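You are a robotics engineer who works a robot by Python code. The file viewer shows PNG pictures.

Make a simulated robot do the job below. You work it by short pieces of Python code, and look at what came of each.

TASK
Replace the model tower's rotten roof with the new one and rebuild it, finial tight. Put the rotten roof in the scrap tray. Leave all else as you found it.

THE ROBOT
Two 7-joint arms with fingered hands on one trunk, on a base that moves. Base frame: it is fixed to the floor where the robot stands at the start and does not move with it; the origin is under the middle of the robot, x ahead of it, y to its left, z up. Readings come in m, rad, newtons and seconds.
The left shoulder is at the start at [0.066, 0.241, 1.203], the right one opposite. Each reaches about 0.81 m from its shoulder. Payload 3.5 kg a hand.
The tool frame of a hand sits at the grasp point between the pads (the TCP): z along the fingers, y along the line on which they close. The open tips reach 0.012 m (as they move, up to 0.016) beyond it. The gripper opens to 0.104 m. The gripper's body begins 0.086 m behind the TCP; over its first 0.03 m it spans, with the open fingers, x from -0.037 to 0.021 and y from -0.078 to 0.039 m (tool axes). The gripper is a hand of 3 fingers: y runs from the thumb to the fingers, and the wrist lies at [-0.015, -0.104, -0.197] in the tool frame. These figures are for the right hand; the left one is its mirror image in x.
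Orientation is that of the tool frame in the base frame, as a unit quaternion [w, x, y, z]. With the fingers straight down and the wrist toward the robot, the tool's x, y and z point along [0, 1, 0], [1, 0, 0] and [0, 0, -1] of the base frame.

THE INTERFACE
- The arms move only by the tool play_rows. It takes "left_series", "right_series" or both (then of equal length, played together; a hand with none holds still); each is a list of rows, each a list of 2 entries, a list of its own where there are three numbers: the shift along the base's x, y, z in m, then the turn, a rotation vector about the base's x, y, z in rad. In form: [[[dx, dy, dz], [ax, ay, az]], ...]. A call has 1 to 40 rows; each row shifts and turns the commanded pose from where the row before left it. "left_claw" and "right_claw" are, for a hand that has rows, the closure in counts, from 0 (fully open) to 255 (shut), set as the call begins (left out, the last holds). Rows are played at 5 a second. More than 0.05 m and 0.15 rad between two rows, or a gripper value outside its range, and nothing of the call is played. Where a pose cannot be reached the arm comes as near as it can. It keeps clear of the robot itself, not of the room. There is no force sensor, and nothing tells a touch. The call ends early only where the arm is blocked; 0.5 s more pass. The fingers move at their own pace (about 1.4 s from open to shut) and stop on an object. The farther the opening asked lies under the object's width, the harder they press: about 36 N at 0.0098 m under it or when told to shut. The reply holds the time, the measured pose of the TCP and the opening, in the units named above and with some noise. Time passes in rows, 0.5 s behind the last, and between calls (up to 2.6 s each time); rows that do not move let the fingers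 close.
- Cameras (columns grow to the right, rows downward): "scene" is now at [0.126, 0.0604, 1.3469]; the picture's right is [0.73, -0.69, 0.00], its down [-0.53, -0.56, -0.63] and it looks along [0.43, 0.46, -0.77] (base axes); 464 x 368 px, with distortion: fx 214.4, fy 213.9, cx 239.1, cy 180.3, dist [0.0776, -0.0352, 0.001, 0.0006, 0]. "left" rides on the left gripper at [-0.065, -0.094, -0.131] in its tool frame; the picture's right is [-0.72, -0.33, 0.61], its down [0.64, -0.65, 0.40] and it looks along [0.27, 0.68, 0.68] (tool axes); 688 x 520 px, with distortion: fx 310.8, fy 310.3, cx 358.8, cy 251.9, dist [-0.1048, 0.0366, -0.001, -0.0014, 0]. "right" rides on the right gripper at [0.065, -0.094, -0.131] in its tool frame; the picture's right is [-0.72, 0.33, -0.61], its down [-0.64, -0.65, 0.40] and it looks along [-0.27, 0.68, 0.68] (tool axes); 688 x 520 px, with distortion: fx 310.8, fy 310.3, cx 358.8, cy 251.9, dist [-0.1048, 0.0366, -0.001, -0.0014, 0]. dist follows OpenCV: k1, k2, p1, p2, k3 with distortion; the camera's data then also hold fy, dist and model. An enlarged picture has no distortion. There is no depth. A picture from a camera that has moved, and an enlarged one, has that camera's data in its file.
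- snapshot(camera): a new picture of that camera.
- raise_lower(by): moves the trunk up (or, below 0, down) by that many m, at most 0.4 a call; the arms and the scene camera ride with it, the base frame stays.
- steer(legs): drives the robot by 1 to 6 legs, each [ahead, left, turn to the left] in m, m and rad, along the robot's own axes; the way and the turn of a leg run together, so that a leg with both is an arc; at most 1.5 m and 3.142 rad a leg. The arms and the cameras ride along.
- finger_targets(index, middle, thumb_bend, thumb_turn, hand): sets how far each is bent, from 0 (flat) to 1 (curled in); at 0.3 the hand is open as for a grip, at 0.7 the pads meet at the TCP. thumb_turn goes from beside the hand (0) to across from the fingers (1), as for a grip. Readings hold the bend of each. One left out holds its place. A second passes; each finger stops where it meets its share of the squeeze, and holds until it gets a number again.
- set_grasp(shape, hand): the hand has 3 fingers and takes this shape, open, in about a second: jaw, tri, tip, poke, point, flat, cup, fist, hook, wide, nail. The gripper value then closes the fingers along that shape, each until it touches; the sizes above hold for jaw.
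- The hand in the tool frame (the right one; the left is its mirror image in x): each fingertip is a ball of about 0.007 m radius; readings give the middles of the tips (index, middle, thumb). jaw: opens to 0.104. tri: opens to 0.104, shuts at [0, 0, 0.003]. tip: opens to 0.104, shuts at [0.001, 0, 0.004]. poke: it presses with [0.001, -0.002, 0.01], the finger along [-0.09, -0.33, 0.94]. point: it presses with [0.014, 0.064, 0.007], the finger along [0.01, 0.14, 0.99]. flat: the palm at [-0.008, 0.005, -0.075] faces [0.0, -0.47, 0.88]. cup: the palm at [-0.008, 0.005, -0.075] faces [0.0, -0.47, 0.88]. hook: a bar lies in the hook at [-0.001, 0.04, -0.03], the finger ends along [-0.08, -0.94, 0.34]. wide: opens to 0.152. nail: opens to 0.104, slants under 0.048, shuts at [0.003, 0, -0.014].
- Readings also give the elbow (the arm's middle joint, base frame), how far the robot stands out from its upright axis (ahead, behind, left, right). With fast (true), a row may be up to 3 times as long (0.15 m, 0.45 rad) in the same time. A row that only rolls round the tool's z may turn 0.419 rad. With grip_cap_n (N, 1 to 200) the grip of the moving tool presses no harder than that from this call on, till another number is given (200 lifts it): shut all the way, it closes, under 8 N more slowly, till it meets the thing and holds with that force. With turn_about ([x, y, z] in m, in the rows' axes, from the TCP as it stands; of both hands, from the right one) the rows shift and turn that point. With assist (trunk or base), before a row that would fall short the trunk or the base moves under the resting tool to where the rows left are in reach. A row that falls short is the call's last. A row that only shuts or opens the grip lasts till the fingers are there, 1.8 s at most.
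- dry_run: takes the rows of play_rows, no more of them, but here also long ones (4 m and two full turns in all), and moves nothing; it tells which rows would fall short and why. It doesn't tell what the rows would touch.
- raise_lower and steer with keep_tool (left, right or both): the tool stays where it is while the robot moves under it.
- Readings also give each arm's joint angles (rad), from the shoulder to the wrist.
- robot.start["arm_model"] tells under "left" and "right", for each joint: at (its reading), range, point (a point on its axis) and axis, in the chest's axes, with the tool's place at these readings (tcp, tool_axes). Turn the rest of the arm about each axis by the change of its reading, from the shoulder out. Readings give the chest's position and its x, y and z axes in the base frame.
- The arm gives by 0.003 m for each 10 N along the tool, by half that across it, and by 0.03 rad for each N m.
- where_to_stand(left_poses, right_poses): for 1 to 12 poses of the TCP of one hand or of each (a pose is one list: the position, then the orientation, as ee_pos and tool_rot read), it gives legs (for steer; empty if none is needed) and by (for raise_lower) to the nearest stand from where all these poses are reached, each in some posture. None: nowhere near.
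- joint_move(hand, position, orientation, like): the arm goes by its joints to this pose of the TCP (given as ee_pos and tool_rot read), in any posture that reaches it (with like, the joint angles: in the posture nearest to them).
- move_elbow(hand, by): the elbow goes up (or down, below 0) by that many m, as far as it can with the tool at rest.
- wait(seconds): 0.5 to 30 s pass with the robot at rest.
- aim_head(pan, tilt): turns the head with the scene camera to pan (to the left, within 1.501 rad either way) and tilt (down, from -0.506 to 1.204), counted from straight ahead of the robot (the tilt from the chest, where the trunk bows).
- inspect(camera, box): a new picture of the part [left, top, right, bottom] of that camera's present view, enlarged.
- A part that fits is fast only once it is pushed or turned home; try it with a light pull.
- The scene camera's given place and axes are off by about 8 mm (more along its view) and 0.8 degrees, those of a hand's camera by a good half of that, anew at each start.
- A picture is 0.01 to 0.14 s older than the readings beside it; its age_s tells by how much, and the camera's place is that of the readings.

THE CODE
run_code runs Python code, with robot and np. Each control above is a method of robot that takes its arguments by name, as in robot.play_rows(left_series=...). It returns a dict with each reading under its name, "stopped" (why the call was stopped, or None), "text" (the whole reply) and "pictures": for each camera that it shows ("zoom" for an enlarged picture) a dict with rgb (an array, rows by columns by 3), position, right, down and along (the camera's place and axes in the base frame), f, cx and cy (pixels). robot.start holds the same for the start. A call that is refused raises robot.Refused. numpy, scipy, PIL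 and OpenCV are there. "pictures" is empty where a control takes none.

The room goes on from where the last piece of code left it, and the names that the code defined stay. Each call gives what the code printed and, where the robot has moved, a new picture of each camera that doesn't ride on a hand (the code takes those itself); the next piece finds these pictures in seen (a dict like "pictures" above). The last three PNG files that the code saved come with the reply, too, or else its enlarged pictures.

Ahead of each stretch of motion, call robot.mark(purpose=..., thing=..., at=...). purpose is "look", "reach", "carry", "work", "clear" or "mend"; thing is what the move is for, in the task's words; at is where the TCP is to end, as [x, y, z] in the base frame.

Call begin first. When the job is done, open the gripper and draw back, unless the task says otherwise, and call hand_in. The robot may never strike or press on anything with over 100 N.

Request:
begin()

```text
The code runs in /workdir/runs/start0.
time: 0.0
left_ee_pos: [0.3297, 0.4625, 1.0509]
left_tool_rot: [0.0, 0.707, 0.708, -0.001]
left_grip_width: 0.1037
left_shape: jaw
left_bend: [0.3, 0.3, 0.3, 0.97]
left_fingertips: [[-0.0062, 0.0578, 0.0024], [0.0107, 0.0586, 0.004], [-0.0002, -0.0585, 0.002]]
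left_joint angles: [-0.23, 0.949, 1.023, 2.306, 1.288, -1.731, 0.182]
left_elbow: [0.023, 0.5027, 1.0534]
right_ee_pos: [0.4992, 0.0212, 1.0738]
right_tool_rot: [0.0, 0.708, 0.707, 0.0]
right_grip_width: 0.1036
right_shape: jaw
right_bend: [0.3, 0.3, 0.3, 0.97]
right_fingertips: [[0.0056, 0.0578, 0.0035], [-0.0117, 0.0592, 0.0035], [-0.0002, -0.0588, 0.0022]]
right_joint angles: [1.574, 0.141, -1.22, 1.747, 0.827, -1.848, 1.356]
right_elbow: [0.3687, -0.2571, 1.1783]
trunk travel left (down, up): [-0.3, 0.454]
robot x, y, heading: [0.0029, -0.0007, -0.001]
stands out: [0.576, 0.24, 0.567, 0.315]
chest position: [0.0454, 0.0004, 1.2056]
chest axes: [[0.9919, 0.0, -0.1273], [0.0, 1.0, 0.0], [0.1273, 0.0, 0.9919]]
head pan, tilt: [0.815, 0.885]
at 0 s; pictures: scene
```

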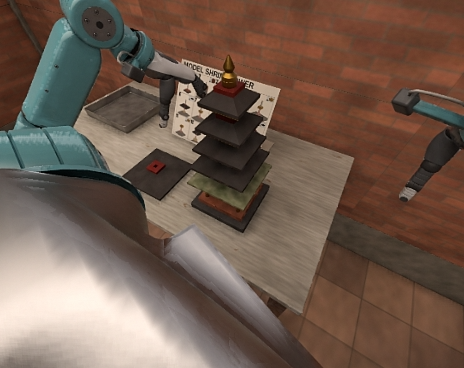

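```python
from PIL import Image
import cv2
def save(p,name):
    Image.fromarray(p['rgb']).save(name)
print(robot.start.keys())
print(robot.start['pictures']['scene'].keys())
print({k:v for k,v in robot.start['pictures']['scene'].items() if k!='rgb'})
print(robot.start['arm_model'])
r=robot.inspect(camera='scene',box=[170,45,290,150])
print(r['text']); print({k:v for k,v in r['pictures']['zoom'].items() if k!='rgb'}, r['pictures']['zoom']['rgb'].shape)
r=robot.inspect(camera='scene',box=[170,130,290,240])
r=robot.inspect(camera='scene',box=[80,70,220,210])
```

```text
dict_keys(['stopped', 'text', 'time', 'left_ee_pos', 'left_tool_rot', 'left_grip_width', 'left_shape', 'left_bend', 'left_fingertips', 'left_joint angles', 'left_elbow', 'right_ee_pos', 'right_tool_rot', 'right_grip_width', 'right_shape', 'right_bend', 'right_fingertips', 'right_joint angles', 'right_elbow', 'trunk travel left (down, up)', 'robot x, y, heading', 'stands out', 'chest position', 'chest axes', 'head pan, tilt', 'pictures', 'arm_model'])
dict_keys(['position', 'right', 'down', 'along', 'f', 'cx', 'cy', 'fy', 'dist', 'model', 'age_s', 'rgb'])
{'position': array([0.126 , 0.0604, 1.3469]), 'right': array([ 0.728 , -0.6856,  0.    ]), 'down': array([-0.5308, -0.5636, -0.6329]), 'along': array([ 0.434 ,  0.4608, -0.7742]), 'f': 214.4, 'cx': 239.1, 'cy': 180.3, 'fy': 213.9, 'dist': array([ 0.0776, -0.0352,  0.001 ,  0.0006,  0.    ]), 'model': 'radial', 'age_s': 0.034}
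{'left': {'at': [-0.22986, 0.94981, 1.02189, 2.30593, 1.28788, -1.73172, 0.18082], 'range': [[-1.15192, 2.96706], [-0.40143, 2.56563], [-2.56563, 2.56563], [0.03491, 2.51327], [-2.86234, 2.86234], [-2.00713, 2.00713], [-3.00197, 3.00197]], 'point': [[0.02, 0.1735, 0.0], [0.02, 0.2405, 0.0], [0.008, 0.3141, -0.0513], [-0.0008, 0.5001, -0.1549], [0.0611, 0.5112, -0.0856], [0.1715, 0.4776, 0.0646], [0.2099, 0.4775, 0.0252]], 'axis': [[0.0, -1.0, 0.0], [0.9737, 0.0, -0.2278], [0.1325, -0.8133, 0.5665], [0.734, -0.3035, -0.6075], [-0.5829, 0.1773, -0.7929], [-0.1296, -0.9837, -0.1247], [-0.6983, 0.0013, 0.7158]], 'slides': [False, False, False, False, False, False, False], 'tcp': [0.3001, 0.4622, -0.1178], 'tool_axes': [[0.0009, 1.0, -0.0009], [0.9919, -0.0008, 0.1269], [0.1269, -0.001, -0.9919]]}, 'right': {'at': [1.57499, 0.1412, -1.21946, 1.7462, 0.82781, -1.84795, 1.35612], 'range': [[-1.15192, 2.96706], [-0.40143, 2.56563], [-2.56563, 2.56563], [0.03491, 2.51327], [-2.86234, 2.86234], [-2.00713, 2.00713], [-3.00197, 3.00197]], 'point': [[0.02, -0.1735, 0.0], [0.02, -0.2405, 0.0], [0.1096, -0.2532, 0.0004], [0.3224, -0.2562, 0.0112], [0.3471, -0.1718, 0.0432], [0.3387, 0.0061, 0.1073], [0.3771, 0.0061, 0.0679]], 'axis': [[0.0, -1.0, 0.0], [0.0042, 0.0, -1.0], [0.99, -0.1407, 0.0042], [-0.0524, -0.3407, 0.9387], [-0.0442, 0.9399, 0.3387], [0.6993, -0.213, 0.6824], [0.6984, -0.0004, -0.7158]], 'slides': [False, False, False, False, False, False, False], 'tcp': [0.4674, 0.0211, -0.0751], 'tool_axes': [[0.0003, 1.0, -0.0003], [0.9919, -0.0003, 0.127], [0.127, -0.0003, -0.9919]]}}
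3.65 times; it has an f, cx and cy of its own
{'position': array([0.126 , 0.0604, 1.3469]), 'right': array([ 0.728 , -0.6856,  0.    ]), 'down': array([-0.5308, -0.5636, -0.6329]), 'along': array([ 0.434 ,  0.4608, -0.7742]), 'f': 782.0, 'cx': 264.6, 'cy': 483.6, 'age_s': 0.034} (374, 464, 3)
at 0 s; pictures: 002_zoom.png, 003_zoom.png, 004_zoom.png
```

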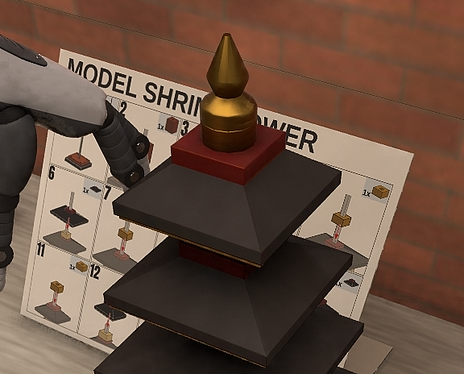

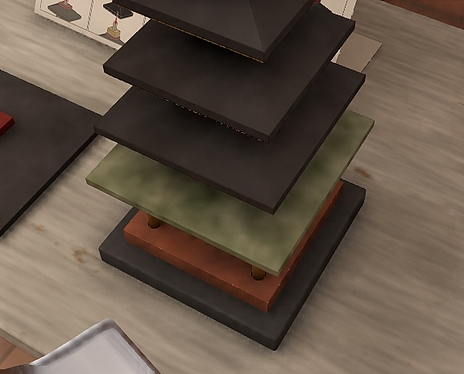

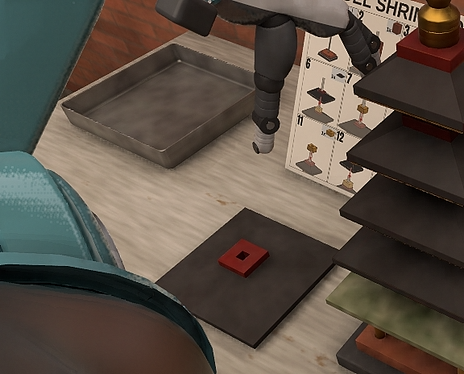

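```python
L=robot.snapshot(camera='left')['pictures']['left']; save(L,'L.png')
R=robot.snapshot(camera='right')['pictures']['right']; save(R,'R.png')
print({k:v for k,v in L.items() if k!='rgb'})
print({k:v for k,v in R.items() if k!='rgb'})
S=robot.snapshot(camera='scene')['pictures']['scene']
Image.fromarray(S['rgb']).resize((464*3,368*3),Image.LANCZOS).save('S.png')
```

```text
{'position': array([0.2343, 0.3976, 1.1811]), 'right': array([-0.3265, -0.721 , -0.6112]), 'down': array([-0.6527,  0.6396, -0.4059]), 'along': array([ 0.6836,  0.2665, -0.6795]), 'f': 310.8, 'cx': 358.8, 'cy': 251.9, 'fy': 310.3, 'dist': array([-0.1048,  0.0366, -0.001 , -0.0014,  0.    ]), 'model': 'radial', 'age_s': 0.046}
{'position': array([0.4066, 0.0864, 1.2024]), 'right': array([ 0.3259, -0.7188,  0.6141]), 'down': array([-0.6524, -0.6411, -0.4042]), 'along': array([ 0.6843, -0.269 , -0.6778]), 'f': 310.8, 'cx': 358.8, 'cy': 251.9, 'fy': 310.3, 'dist': array([-0.1048,  0.0366, -0.001 , -0.0014,  0.    ]), 'model': 'radial', 'age_s': 0.022}
at 0 s; pictures: L.png, R.png, S.png
```

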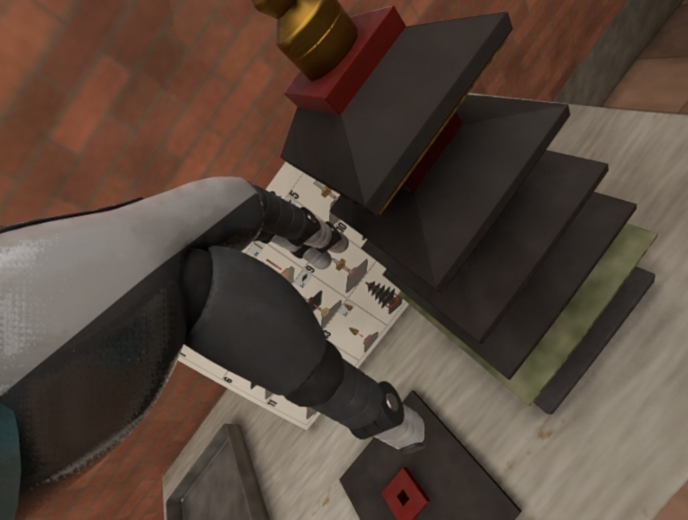

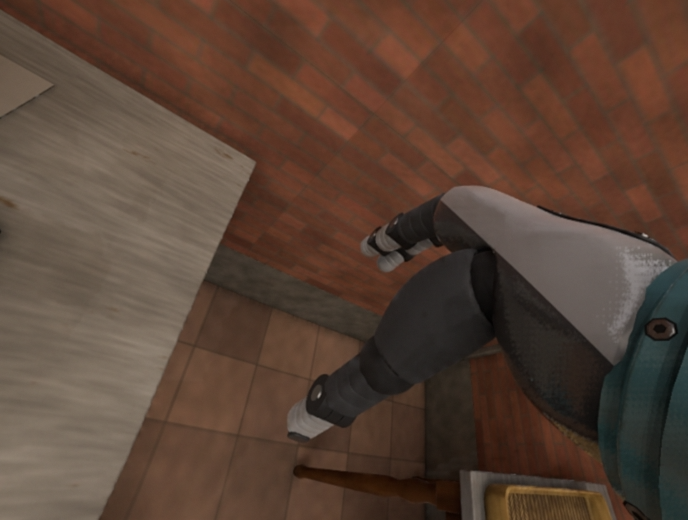

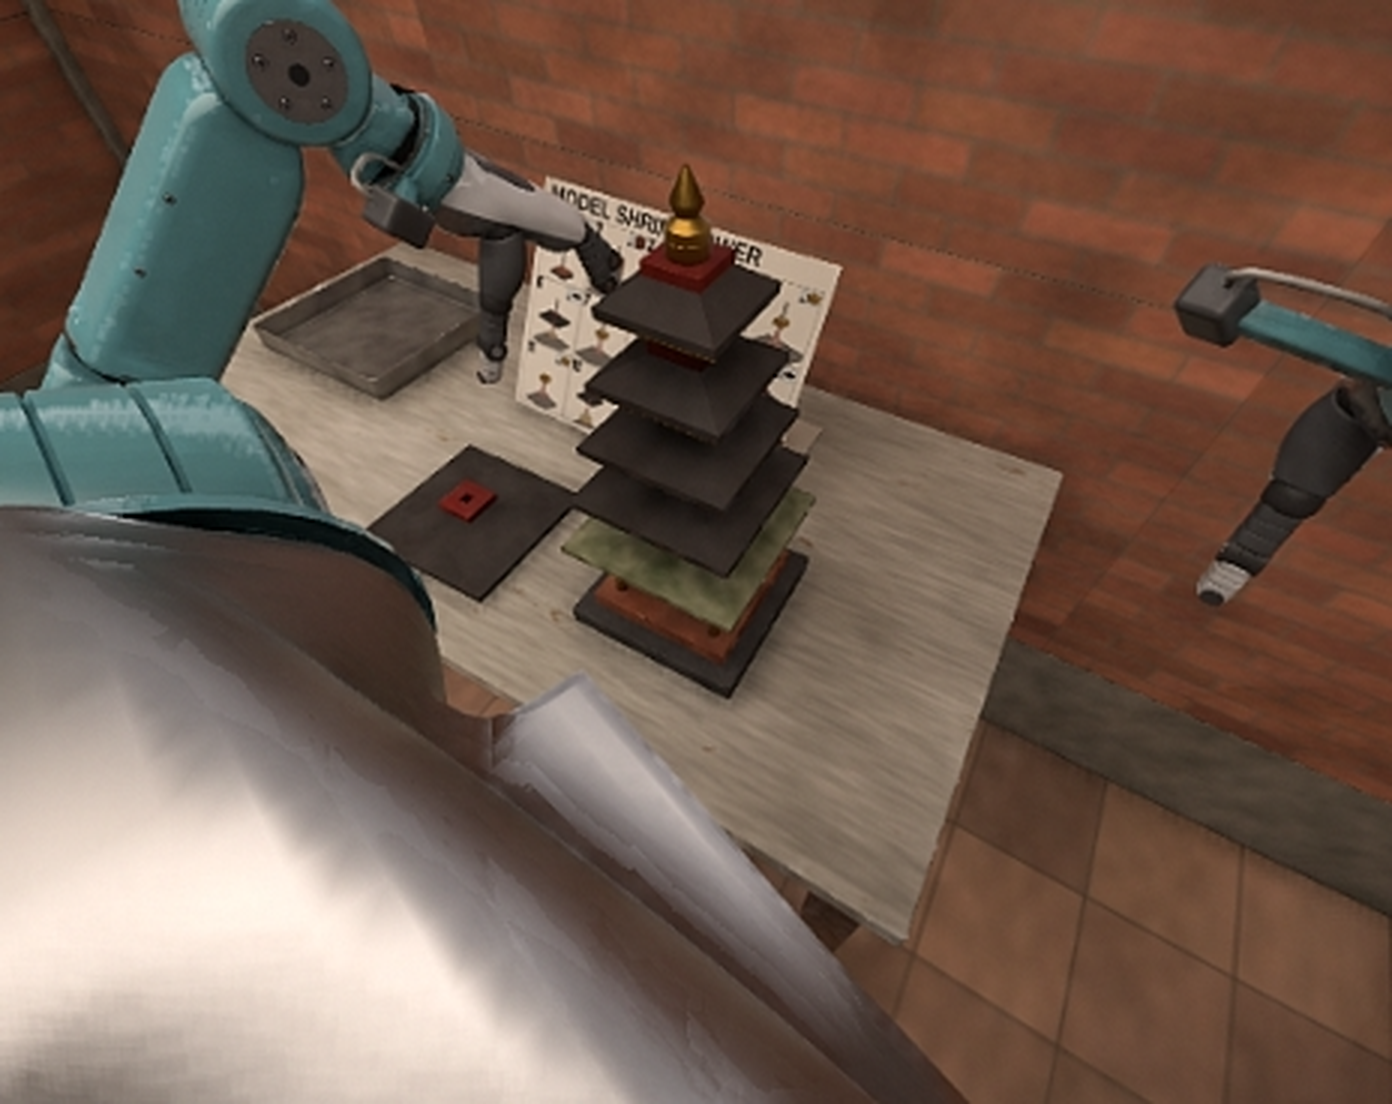

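```python
def zoom(cam,box,name=None,scale=2):
    p=robot.inspect(camera=cam,box=box)['pictures']['zoom']
    if name:
        im=Image.fromarray(p['rgb']); im.resize((int(im.width*scale),int(im.height*scale)),Image.LANCZOS).save(name)
    return p
z1=zoom('scene',[165,55,240,145],'a.png',2.5)
z2=zoom('scene',[230,70,300,150],'b.png',2.5)
z3=zoom('left',[250,160,420,400],'c.png',2)
```

```text
at 0 s; pictures: a.png, b.png, c.png
```

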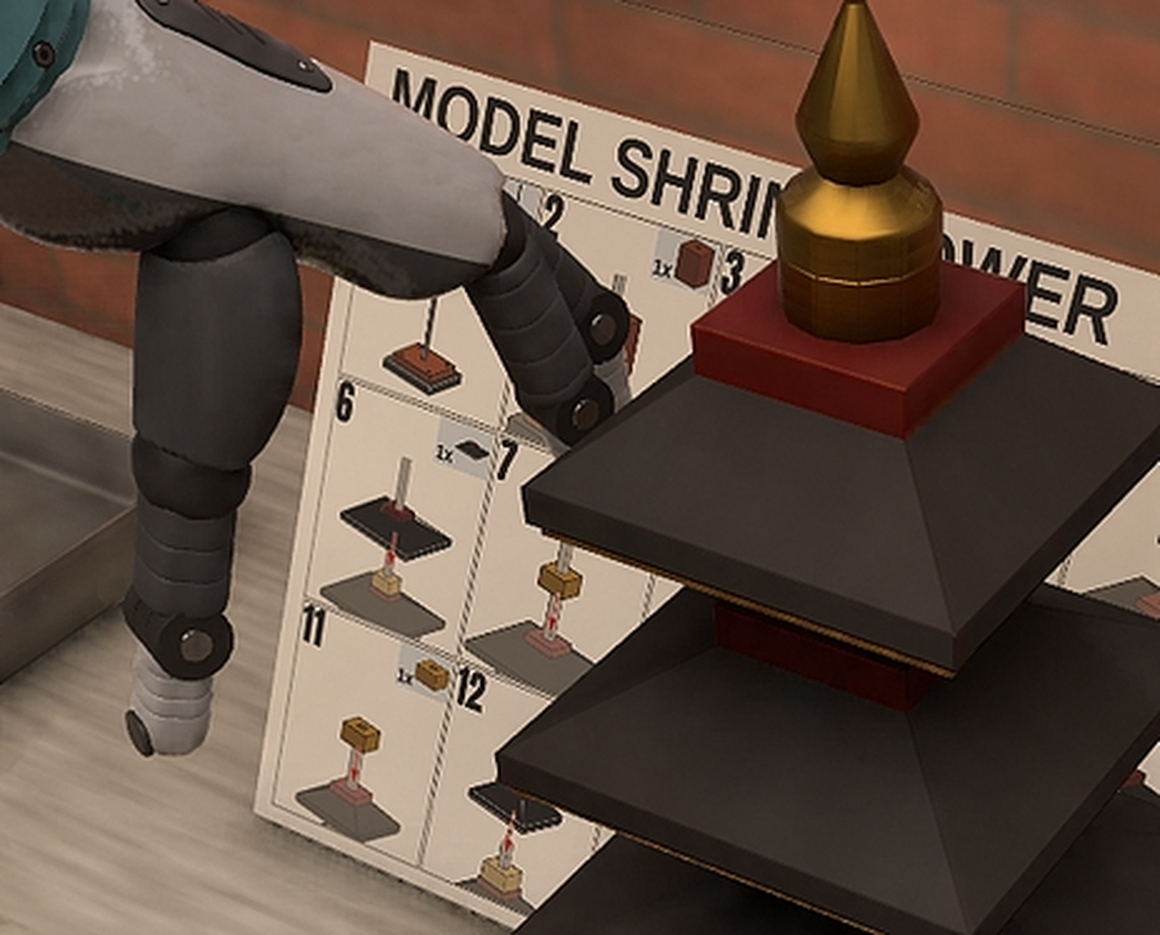

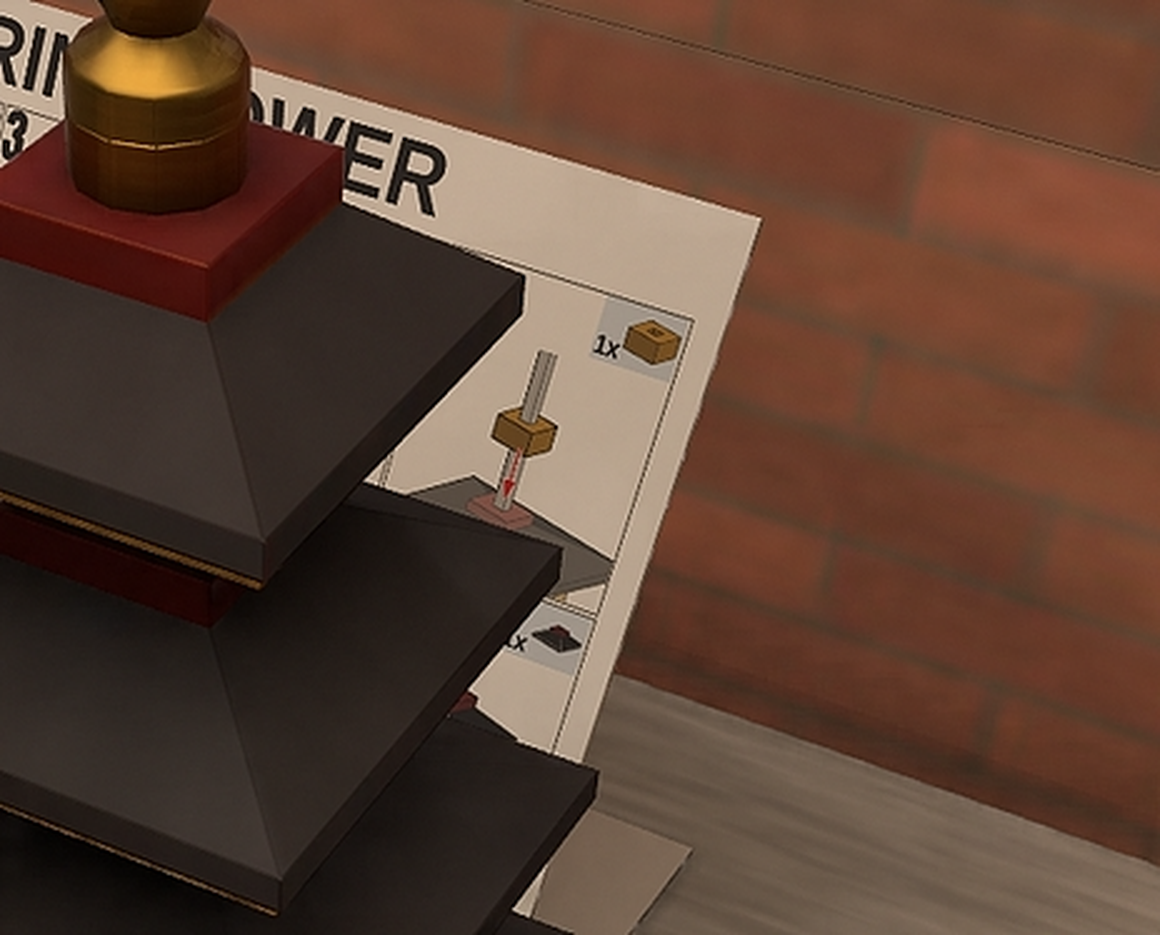

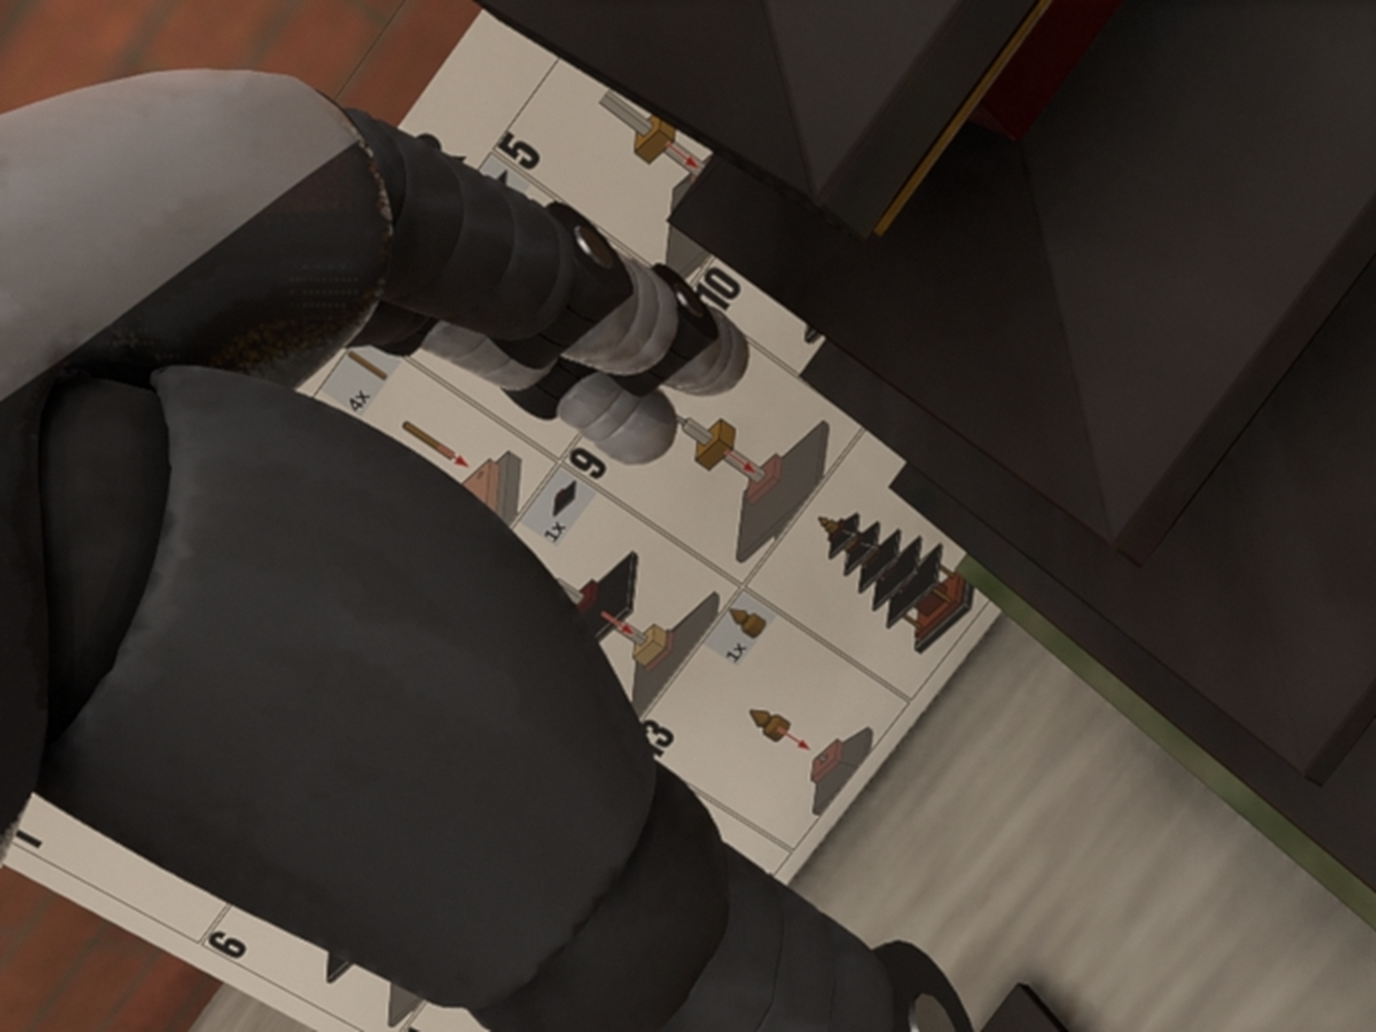

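```python
from scipy.spatial.transform import Rotation as Rot
from scipy.optimize import least_squares
def ray(p,u,v):
    f=p['f']; fy=p.get('fy',f)
    if 'dist' in p and p['dist'] is not None:
        K=np.array([[f,0,p['cx']],[0,fy,p['cy']],[0,0,1.]])
        xy=cv2.undistortPointsIter(np.array([[[u,v]]],float),K,np.array(p['dist'],float),None,None,(3,50,1e-9))[0,0]
    else: xy=[(u-p['cx'])/f,(v-p['cy'])/fy]
    d=np.array(p['along'])+xy[0]*np.array(p['right'])+xy[1]*np.array(p['down'])
    return np.array(p['position']),d/np.linalg.norm(d)
def proj(p,X):
    X=np.atleast_2d(np.array(X,float))-np.array(p['position'])
    z=X@p['along']; x=X@p['right']/z; y=X@p['down']/z
    f=p['f']; fy=p.get('fy',f)
    if 'dist' in p and p['dist'] is not None:
        k1,k2,p1,p2,k3=p['dist']; r2=x*x+y*y; s=1+k1*r2+k2*r2*r2+k3*r2**3
        x,y=x*s+2*p1*x*y+p2*(r2+2*x*x), y*s+p1*(r2+2*y*y)+2*p2*x*y
    return np.stack([p['cx']+f*x,p['cy']+fy*y],1)
def onz(p,u,v,z):
    o,d=ray(p,u,v); return o+d*(z-o[2])/d[2]
def tri(*obs):
    A=np.zeros((3,3));b=np.zeros(3);rs=[]
    for p,u,v in obs:
        o,d=ray(p,u,v);M=np.eye(3)-np.outer(d,d);A+=M;b+=M@o;rs.append((o,M))
    X=np.linalg.solve(A,b)
    return X,[float(np.linalg.norm(M@(X-o))) for o,M in rs]
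np.set_printoptions(precision=4,suppress=True,linewidth=160)
def show(p,name,scale=2,pts=None,lines=None,crop=None,gain=1.0,grid=None):
    im=p['rgb'].astype(float)
    im=(255*(np.clip(im/255,0,1))**(1/gain)).astype(np.uint8)
    x0,y0,x1,y1=crop if crop else (0,0,im.shape[1],im.shape[0])
    im=cv2.resize(im[y0:y1,x0:x1],None,fx=scale,fy=scale,interpolation=cv2.INTER_CUBIC)
    tf=lambda q:(int(round(((q[0]-x0+0.5)*scale-0.5)*16)),int(round(((q[1]-y0+0.5)*scale-0.5)*16)))
    if lines is not None:
        for ln in lines:
            ln=np.array(ln); P=np.concatenate([np.linspace(a,b,8) for a,b in zip(ln[:-1],ln[1:])])
            q=proj(p,P)
            for a,b in zip(q[:-1],q[1:]):
                if np.abs(a).max()<5000 and np.abs(b).max()<5000: cv2.line(im,tf(a),tf(b),(0,255,0),1,cv2.LINE_AA,4)
    if pts is not None:
        for q in proj(p,pts): cv2.circle(im,tf(q),3*16,(0,255,255),1,cv2.LINE_AA,4)
    Image.fromarray(im).save(name)
zA=zoom('scene',[180,50,290,150]); show(zA,'a.png',3,gain=1.5)
zB=zoom('scene',[180,135,290,235]); show(zB,'b.png',3,gain=1.5)
show(L,'c.png',2,gain=1.5)
```

```text
at 0 s; pictures: a.png, b.png, c.png
```

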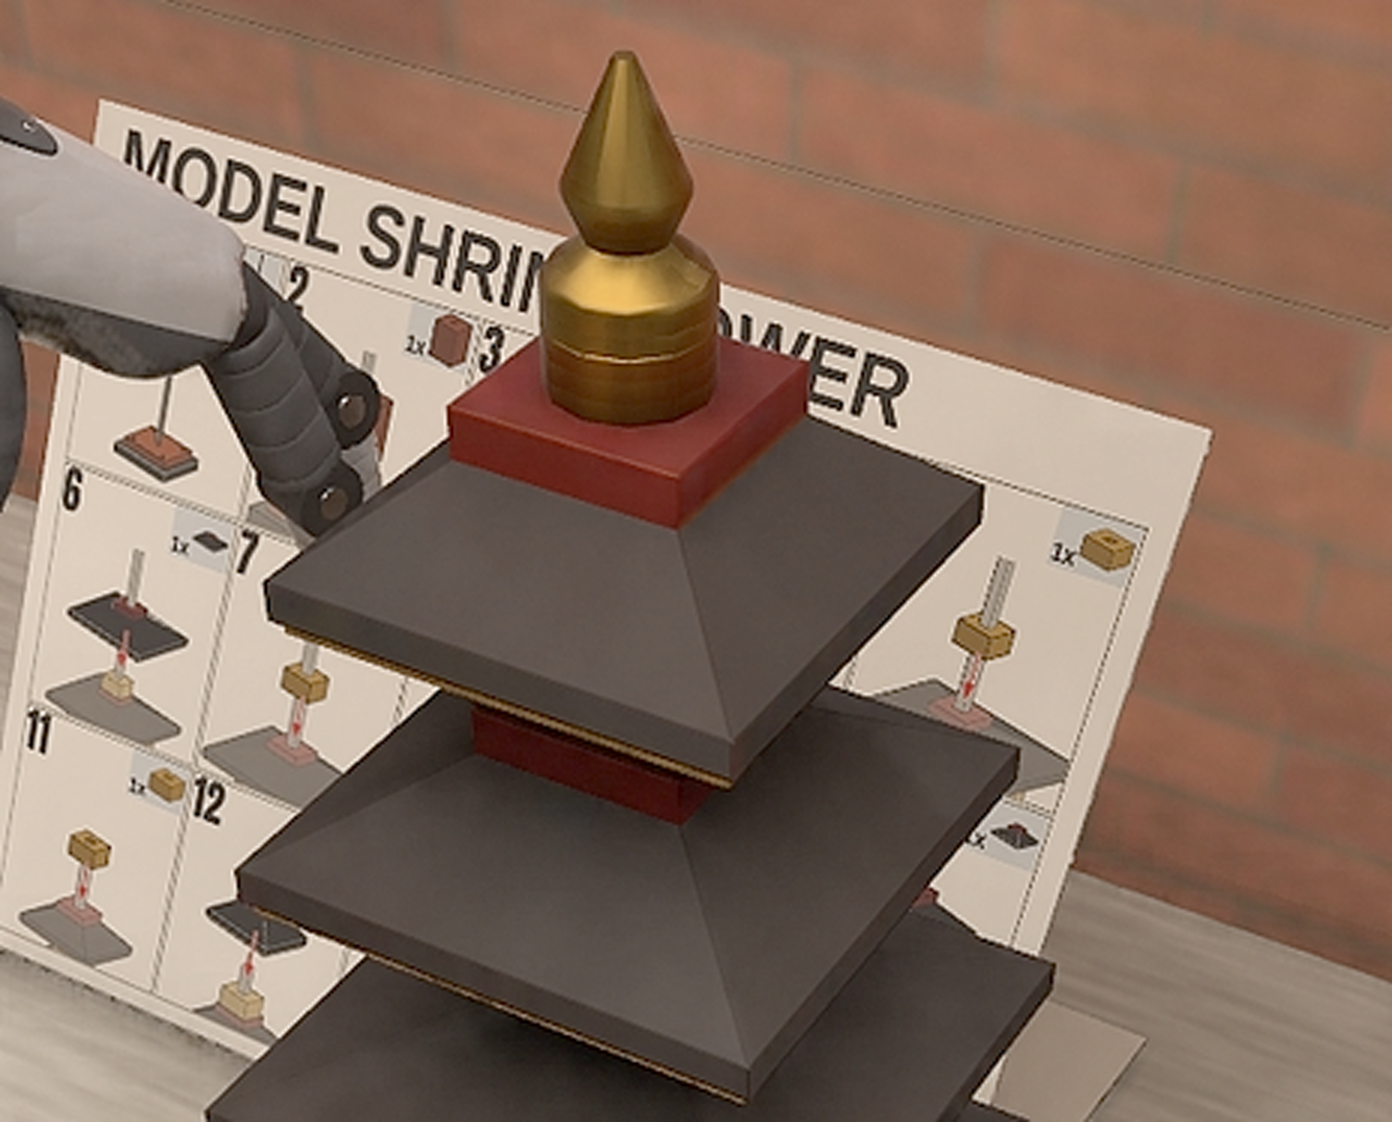

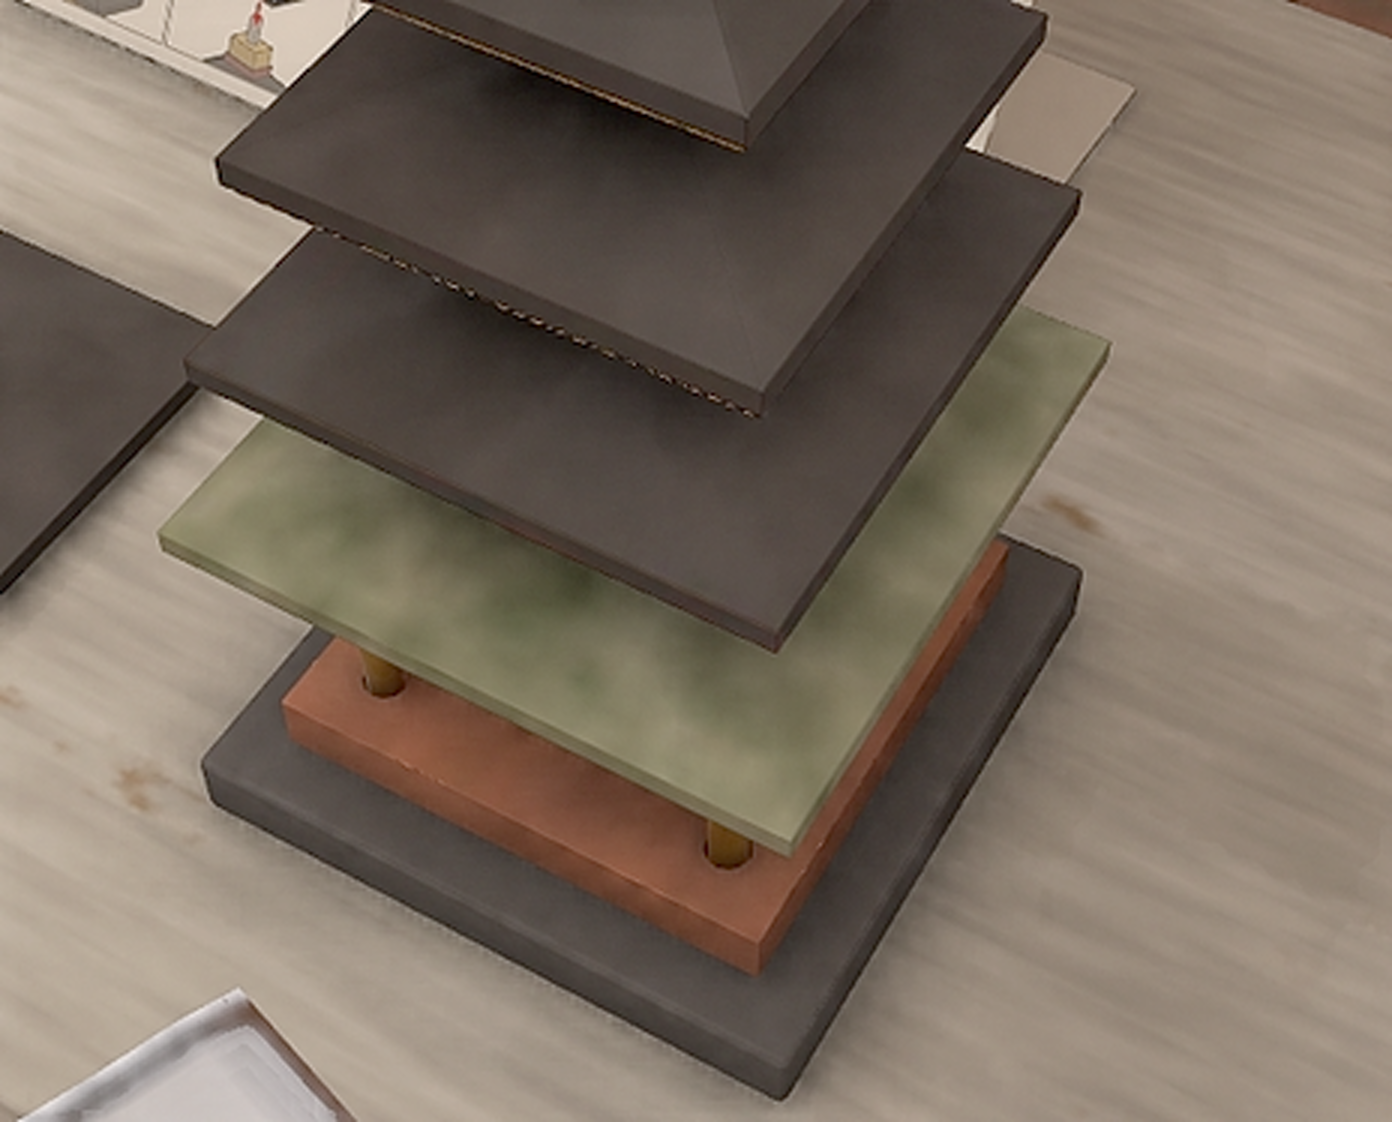

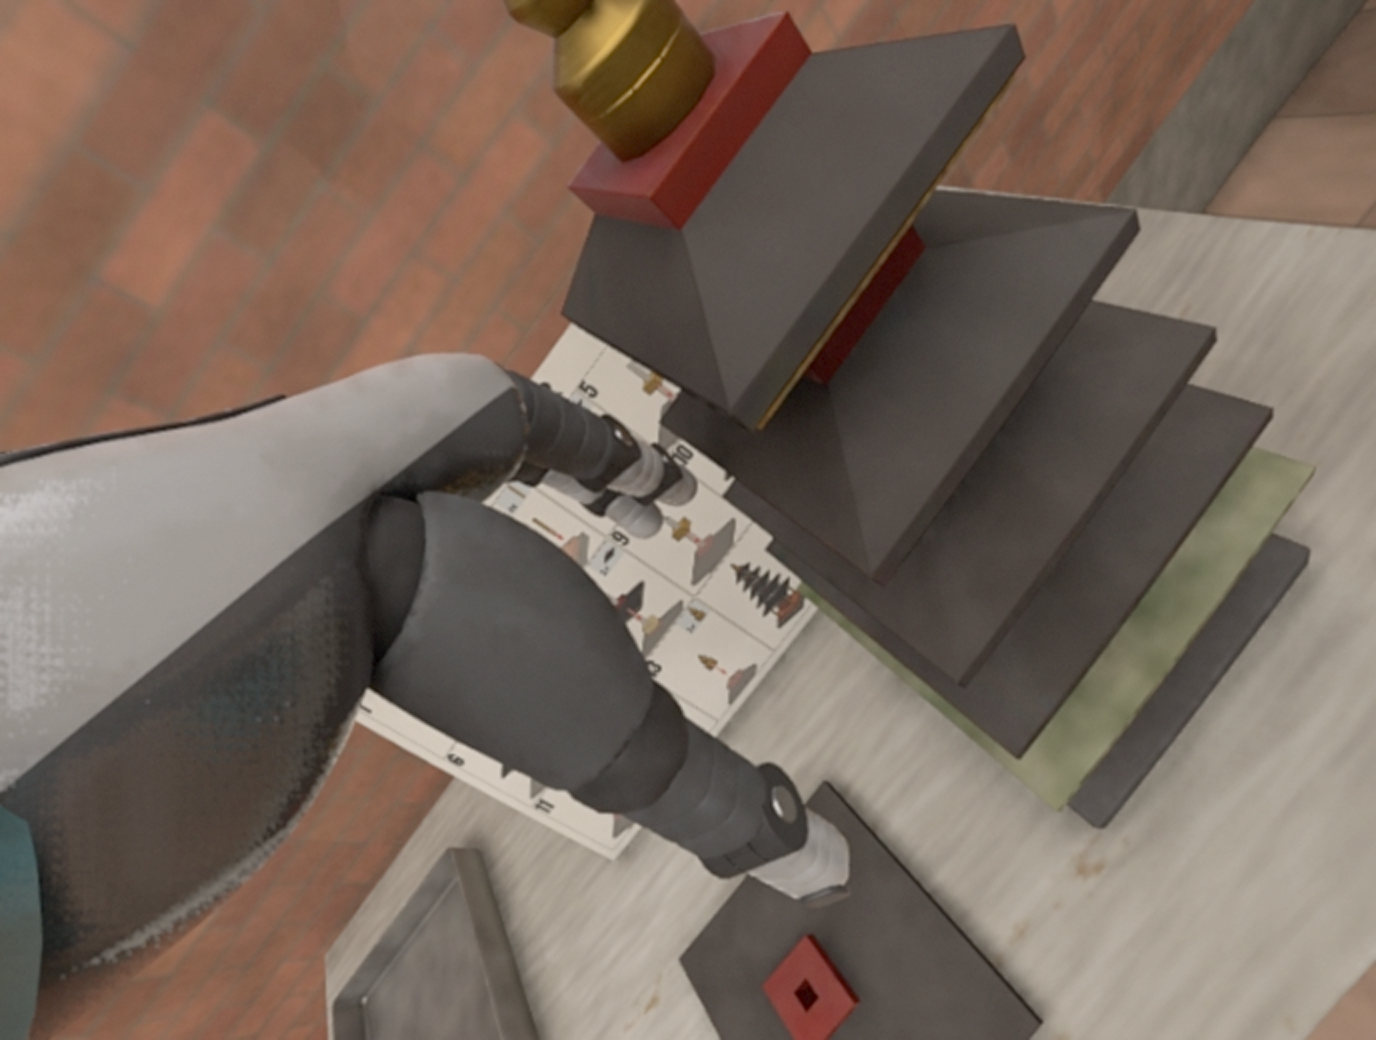

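```python
def P(p,u,v,s,x0=0,y0=0): return (p,(u+0.5)/s-0.5+x0,(v+0.5)/s-0.5+y0)
pairs={
'col5 NR top':(P(zA,680,478,3),P(L,787,13,2)),
'col5 NL top':(P(zA,448,409,3),P(L,652,196,2)),
'col5 NR bot':(P(zA,680,529,3),P(L,811,53,2)),
'col5 NL bot':(P(zA,450,459,3),P(L,679,229,2)),
'R5 NR top':(P(zA,733,742,3),P(L,1013,25,2)),
'R5 NL top':(P(zA,266,581,3),P(L,727,410,2)),
'col4 NR bot':(P(zA,680,824,3),P(L,925,247,2)),
'col4 NL bot':(P(zA,475,753,3),P(L,823,383,2)),
'R4 NR top':(P(zA,750,1070,3),P(L,1135,209,2)),
'R4 NL top':(P(zA,236,871,3),P(L,870,574,2)),
'R3 NR top':(P(zB,764,391,3),P(L,1214,327,2)),
'R3 NL top':(P(zB,216,160,3),P(L,955,680,2)),
'R2 NR top':(P(zB,778,631,3),P(L,1272,408,2)),
'R2 NL top':(P(zB,184,361,3),P(L,1015,753,2)),
'R1 NR top':(P(zB,792,839,3),P(L,1314,466,2)),
'R1 NL top':(P(zB,158,533,3),P(L,1057,808,2)),
'base NR bot':(P(zB,785,1102,3),P(L,1309,562,2)),
'base NL bot':(P(zB,212,805,3),P(L,1102,829,2)),
'stain':(P(zB,135,782,3),P(L,1088,864,2)),
}
for k,v in pairs.items():
    X,e=tri(*v); print(k,X,np.round(e,4))
```

```text
col5 NR top [0.3866 0.3529 1.1299] [0.0015 0.0015]
col5 NL top [0.3749 0.4006 1.1282] [0.0014 0.0014]
col5 NR bot [0.3864 0.3531 1.1203] [0.0018 0.0018]
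col5 NL bot [0.3746 0.4013 1.1186] [0.0016 0.0016]
R5 NR top [0.367  0.3201 1.1021] [0.0029 0.0029]
R5 NL top [0.3428 0.4199 1.0979] [0.0032 0.0032]
col4 NR bot [0.3841 0.354  1.059 ] [0.0032 0.0032]
col4 NL bot [0.3722 0.4012 1.057 ] [0.003 0.003]
R4 NR top [0.3587 0.3086 1.0415] [0.0037 0.0037]
R4 NL top [0.3249 0.4238 1.0398] [0.0045 0.0045]
R3 NR top [0.3504 0.2961 0.9821] [0.004 0.004]
R3 NL top [0.3092 0.4297 0.9824] [0.0045 0.0045]
R2 NR top [0.3417 0.2821 0.9228] [0.0039 0.0039]
R2 NL top [0.2929 0.4354 0.9261] [0.0037 0.0037]
R1 NR top [0.3336 0.2678 0.8639] [0.0035 0.0035]
R1 NL top [0.2775 0.4424 0.8683] [0.0035 0.0035]
base NR bot [0.3294 0.263  0.7403] [0.003 0.003]
base NL bot [0.2719 0.4467 0.7416] [0.0026 0.0026]
stain [0.2593 0.4639 0.7488] [0.0016 0.0016]
at 0 s; pictures: none, as the robot has not moved
```

```python
def corr(p,c):
    # c: 6-vector mount error in camera axes (t, rotvec)
    M=np.stack([p['right'],p['down'],p['along']],1)
    U,_,Vt=np.linalg.svd(M); M=U@Vt
    q=dict(p); q['position']=np.array(p['position'])+M@c[:3]
    M2=M@Rot.from_rotvec(c[3:]).as_matrix()
    q['right'],q['down'],q['along']=M2[:,0],M2[:,1],M2[:,2]
    return q
def Rz(a): return Rot.from_rotvec([0,0,a]).as_matrix()
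SG={'NR':(-1,-1),'NL':(-1,1),'FR':(1,-1),'FL':(1,1)}
obs=[]
def add(level,corner,cam,pp): obs.append((level,corner,cam,pp))
for k,(a,b) in pairs.items():
    if k=='stain': continue
    n,c,t=k.split(); add(n+t,c,'s',a); add(n+t,c,'l',b)
add('col5top','FR','s',P(zA,809,366,3)); add('col5top','FL','l',P(L,569,187,2))
add('col5bot','FR','s',P(zA,806,413,3)); add('col5bot','FL','l',P(L,594,214,2))
add('R5top','FR','s',P(zA,983,484,3)); add('R5top','FL','l',P(L,562,314,2))
add('R4top','FR','s',P(zA,1019,747,3)); add('R4top','FL','l',P(L,660,425,2))
add('R3top','FR','s',P(zB,1047,14,3)); add('R3top','FL','l',P(L,723,494,2))
add('R2top','FR','s',P(zB,1082,191,3)); add('R2top','FL','l',P(L,767,548,2))
add('R1top','FR','s',P(zB,1111,343,3))
add('basebot','FR','s',P(zB,1077,606,3))
add('plinthtop','NR','s',P(zB,762,940,3));add('plinthtop','NL','s',P(zB,282,700,3));add('plinthtop','FR','s',P(zB,1008,545,3))
add('plinthbot','NR','s',P(zB,758,975,3));add('plinthbot','NL','s',P(zB,289,738,3))
add('R5bot','NR','s',P(zA,733,778,3));add('R5bot','NL','s',P(zA,269,620,3));add('R5bot','FR','s',P(zA,979,522,3));add('R5bot','NR','l',P(L,1025,57,2))
levels=sorted(set(o[0] for o in obs))
init={'col5top':(.024,1.13),'col5bot':(.024,1.12),'col4bot':(.024,1.06),'R5top':(.05,1.1),'R5bot':(.05,1.093),'R4top':(.06,1.04),'R3top':(.07,.98),'R2top':(.08,.92),'R1top':(.09,.86),'basebot':(.095,.745),'plinthtop':(.075,.78),'plinthbot':(.075,.765)}
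def unpack(x):
    return x[:6],x[6:12],x[12:15],{l:x[15+2*i:17+2*i] for i,l in enumerate(levels)}
def res(x):
    cs,cl,T,lv=unpack(x); r=[]
    for l,c,cam,(p,u,v) in obs:
        h,z=lv[l]; X=np.array([T[0],T[1],z])+Rz(T[2])@np.array([SG[c][0]*h,SG[c][1]*h,0])
        q=proj(corr(p,cs if cam=='s' else cl),X)[0]
        r+=list((q-[u,v])/ (1.0 if cam=='s' else 0.8))
    r+=list(cs[:3]/0.005)+list(cs[3:]/0.008)+list(cl[:3]/0.003)+list(cl[3:]/0.005)
    r.append((lv['plinthtop'][0]-lv['plinthbot'][0])/0.0001); r.append((lv['plinthbot'][1]-lv['basebot'][1]-0.02)/0.01)
    return np.array(r)
x0=np.r_[np.zeros(12),0.405,0.385,0.3,np.concatenate([init[l] for l in levels])]
sol=least_squares(res,x0); cs,cl,T,lv=unpack(sol.x)
print(cs,cl,T,np.degrees(T[2])); 
for l in levels: print(l,lv[l])
print(np.round(sol.fun,1))
```

```text
[-0.0101  0.0039 -0.0024  0.0039  0.0107 -0.0096] [-0.0004 -0.0034  0.0021 -0.0042 -0.0024 -0.0002] [0.3937 0.3845 0.3065] 17.560805533545828
R1top [0.0923 0.8632]
R2top [0.0805 0.9233]
R3top [0.0689 0.9839]
R4top [0.0584 1.0437]
R5bot [0.0488 1.0969]
R5top [0.0486 1.1045]
basebot [0.0967 0.7385]
col4bot [0.0233 1.0629]
col5bot [0.0234 1.1232]
col5top [0.0232 1.1323]
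plinthbot [0.0777 0.762 ]
plinthtop [0.0777 0.7806]
[-0.7  0.2 -0.   0.5 -0.2 -0.2 -1.1  0.6 -0.5  0.2  0.3 -0.4 -0.  -0.2  0.7 -0.1  0.2 -0.2 -0.9 -0.6 -0.8  0.4  1.   0.4  0.1  0.  -0.2 -0.4 -0.1 -0.5  1.4
 -0.1  0.  -0.2 -0.4  0.3 -0.1  0.2  0.1  0.9 -0.1 -0.2 -0.3 -0.3  0.1 -0.3  0.6  0.2  0.2 -0.1 -0.3 -0.2  0.8 -0.  -0.5  1.1  0.   0.1  0.3  0.4  0.6  0.1
 -0.8  0.5 -0.1 -0.1  0.2 -0.6 -0.3 -0.9  0.6 -0.  -0.2 -0.8  0.5  0.2  0.6 -0.2  0.8 -1.   0.2  0.2  0.1 -0.8  0.2  0.6 -0.2 -2.1 -0.1  0.2 -0.3  0.8 -0.6
  0.3 -0.7  0.5 -0.4 -0.5 -0.3  1.1 -0.5  0.2  0.1  0.4  0.6 -0.5  0.4 -0.1  0.6  0.   0.1  0.9 -0.4  0.1  0.7 -0.1 -1.  -0.1 -2.   0.8 -0.5  0.5  1.3 -1.2
 -0.1 -1.1  0.7 -0.8 -0.5 -0.  -0.1  0.3]
at 0 s; pictures: none, as the robot has not moved
```

```python
Sc=corr(S,cs); Lc=corr(L,cl); ZT=0.739
def s3(u,v,z): return onz(Sc,(u+.5)/3-.5,(v+.5)/3-.5,z)
for n,(u,v,z) in {'table NR':(905,932,ZT),'table FR':(1062,472,ZT),'near edge':(445,660,ZT),'near edge2':(750,843,ZT),'far edge':(820,392,ZT),'FL':(400,243,ZT),'left edge':(225,380,ZT),
 'new NR':(481,593,ZT+.009),'new FR':(575,491,ZT+.009),'new FL':(469,445,ZT+.009),'card BL':(515,401,ZT),'cardfoot':(823,432,ZT),
 'tray a':(254,325,ZT+.03),'tray b':(381,378,ZT+.03),'tray c':(385,253,ZT+.03),'tray b bot':(383,398,ZT)}.items(): print(n,s3(u,v,z))
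print('card TL',tri(P(Sc,547,177,3),P(Lc,358,717,2)))
print('card BL',tri(P(Sc,515,401,3),P(Lc,614,859,2)))
print('new FR',tri(P(Sc,575,491,3),P(Lc,824,782,2)))
print('new FL',tri(P(Sc,469,445,3),P(Lc,679,959,2)))
print('new NR',tri(P(Sc,481,593,3),P(Lc,1038,1020,2)))
print('new hole',tri(P(Sc,468,498,3),P(Lc,806,995,2)))
zAc=corr(zA,cs)
for n,(u,v) in {'tip':(623,53),'neck':(627,235),'bulb':(627,188),'cyl top':(630,287),'cyl bot':(632,385)}.items():
    o,d=ray(*P(zAc,u,v,3)); t=((T[:2]-o[:2])@d[:2])/(d[:2]@d[:2]); print(n,o+t*d,t, 'mm/px',t*1000/zA['f']/3)
# ortho map
def ortho(p,z,xr=(-0.1,0.9),yr=(-0.1,1.2),res=0.001):
    xs=np.arange(xr[1],xr[0],-res); ys=np.arange(yr[1],yr[0],-res)
    Y,X=np.meshgrid(ys,xs); Pn=np.stack([X.ravel(),Y.ravel(),np.full(X.size,z)],1)
    q=proj(p,Pn).astype(np.float32); dep=(Pn-p['position'])@p['along']
    ang=np.linalg.norm(np.cross(Pn-p['position'],p['along']),axis=1)/np.maximum(dep,1e-6)
    q[(dep<0.02)|(ang>1.65)]=-10
    im=cv2.remap(p['rgb'],q[:,0].reshape(X.shape),q[:,1].reshape(X.shape),cv2.INTER_CUBIC)
    return im,xs,ys
def gridit(im,xs,ys,step=0.1):
    res=abs(xs[1]-xs[0]); im=im.copy()
    for x in np.arange(np.ceil(xs[-1]/step)*step,xs[0],step):
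        r=int(round((xs[0]-x)/res)); cv2.line(im,(0,r),(im.shape[1],r),(0,255,255),1); cv2.putText(im,'%.2f'%x,(0,r-2),0,0.5,(255,255,0),1)
    for y in np.arange(np.ceil(ys[-1]/step)*step,ys[0],step):
        c=int(round((ys[0]-y)/res)); cv2.line(im,(c,0),(c,im.shape[0]),(0,255,255),1); cv2.putText(im,'%.2f'%y,(c+2,14),0,0.5,(255,255,0),1)
    return im
Image.fromarray(gridit(*ortho(Sc,ZT))).save('a.png')
```

```text
table NR [0.2965 0.0251 0.739 ]
table FR [0.8844 0.2016 0.739 ]
near edge [0.1455 0.499  0.739 ]
near edge2 [0.2513 0.1554 0.739 ]
far edge [0.7794 0.533  0.739 ]
FL [0.5243 1.3599 0.739 ]
left edge [0.1452 1.1337 0.739 ]
new NR [0.2143 0.5424 0.748 ]
new FR [0.3826 0.6029 0.748 ]
new FL [0.3283 0.7685 0.748 ]
card BL [0.4291 0.8199 0.739 ]
cardfoot [0.7137 0.4698 0.739 ]
tray a [0.2218 1.1935 0.769 ]
tray b [0.302  0.9493 0.769 ]
tray c [0.468  1.2787 0.769 ]
tray b bot [0.2926 0.9491 0.739 ]
card TL (array([0.6004, 0.9176, 0.9479]), [0.019455653287212233, 0.01945565328721166])
card BL (array([0.4248, 0.81  , 0.747 ]), [0.00018819893176828063, 0.00018819893176833552])
new FR (array([0.3728, 0.5805, 0.7728]), [0.0013019932910463795, 0.0013019932910464495])
new FL (array([0.3258, 0.7596, 0.7555]), [0.00011313773690194258, 0.0001131377369018442])
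new NR (array([0.2114, 0.5297, 0.7641]), [0.0003037106556210292, 0.000303710655620946])
new hole (array([0.2676, 0.6467, 0.7824]), [0.000608583215731923, 0.000608583215732039])
tip [0.3937 0.3845 1.1867] 0.45334942233954184 mm/px 0.18426591161221875
neck [0.3937 0.3845 1.1583] 0.4641007673462853 mm/px 0.1886358441435131
bulb [0.3938 0.3843 1.166 ] 0.4610640390234069 mm/px 0.1874015522592395
cyl top [0.394  0.3842 1.1496] 0.46769266342042715 mm/px 0.19009578645710976
cyl bot [0.3939 0.3843 1.1324] 0.47517661770282604 mm/px 0.19313767333366907
at 0 s; pictures: a.png
```

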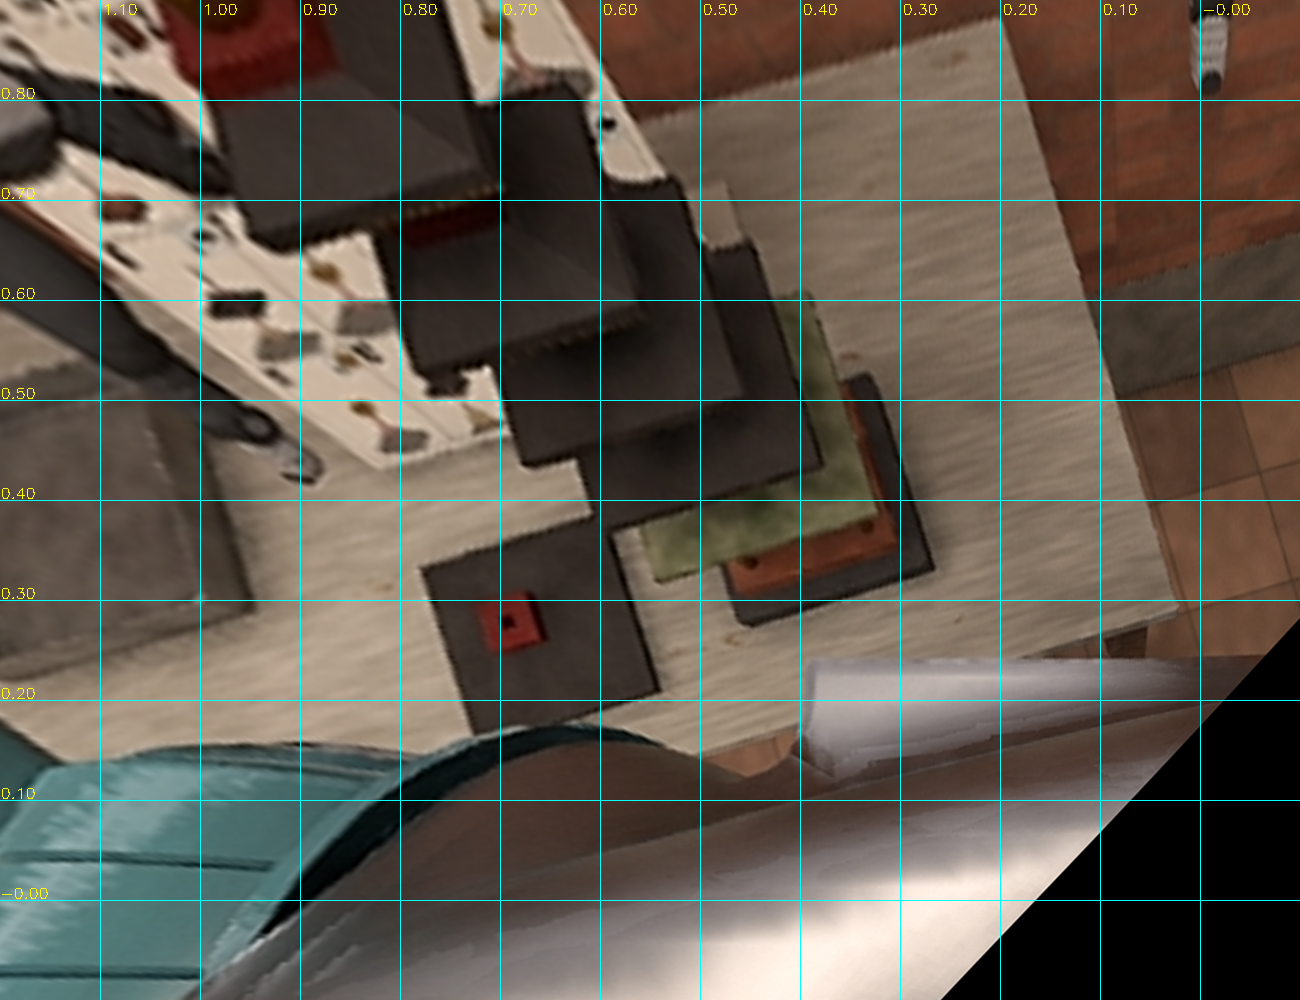

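```python
z1=zoom('left',[315,270,415,365]); 
im=Image.fromarray(z1['rgb']).resize((1376,1040),Image.LANCZOS).rotate(-52,expand=False,resample=Image.BICUBIC); im.save('a.png')
z2=zoom('left',[345,440,460,520]); show(z2,'b.png',2,gain=1.5)
z3=zoom('scene',[118,138,196,204]); show(z3,'c.png',3,gain=1.5)
```

```text
at 0 s; pictures: a.png, b.png, c.png
```

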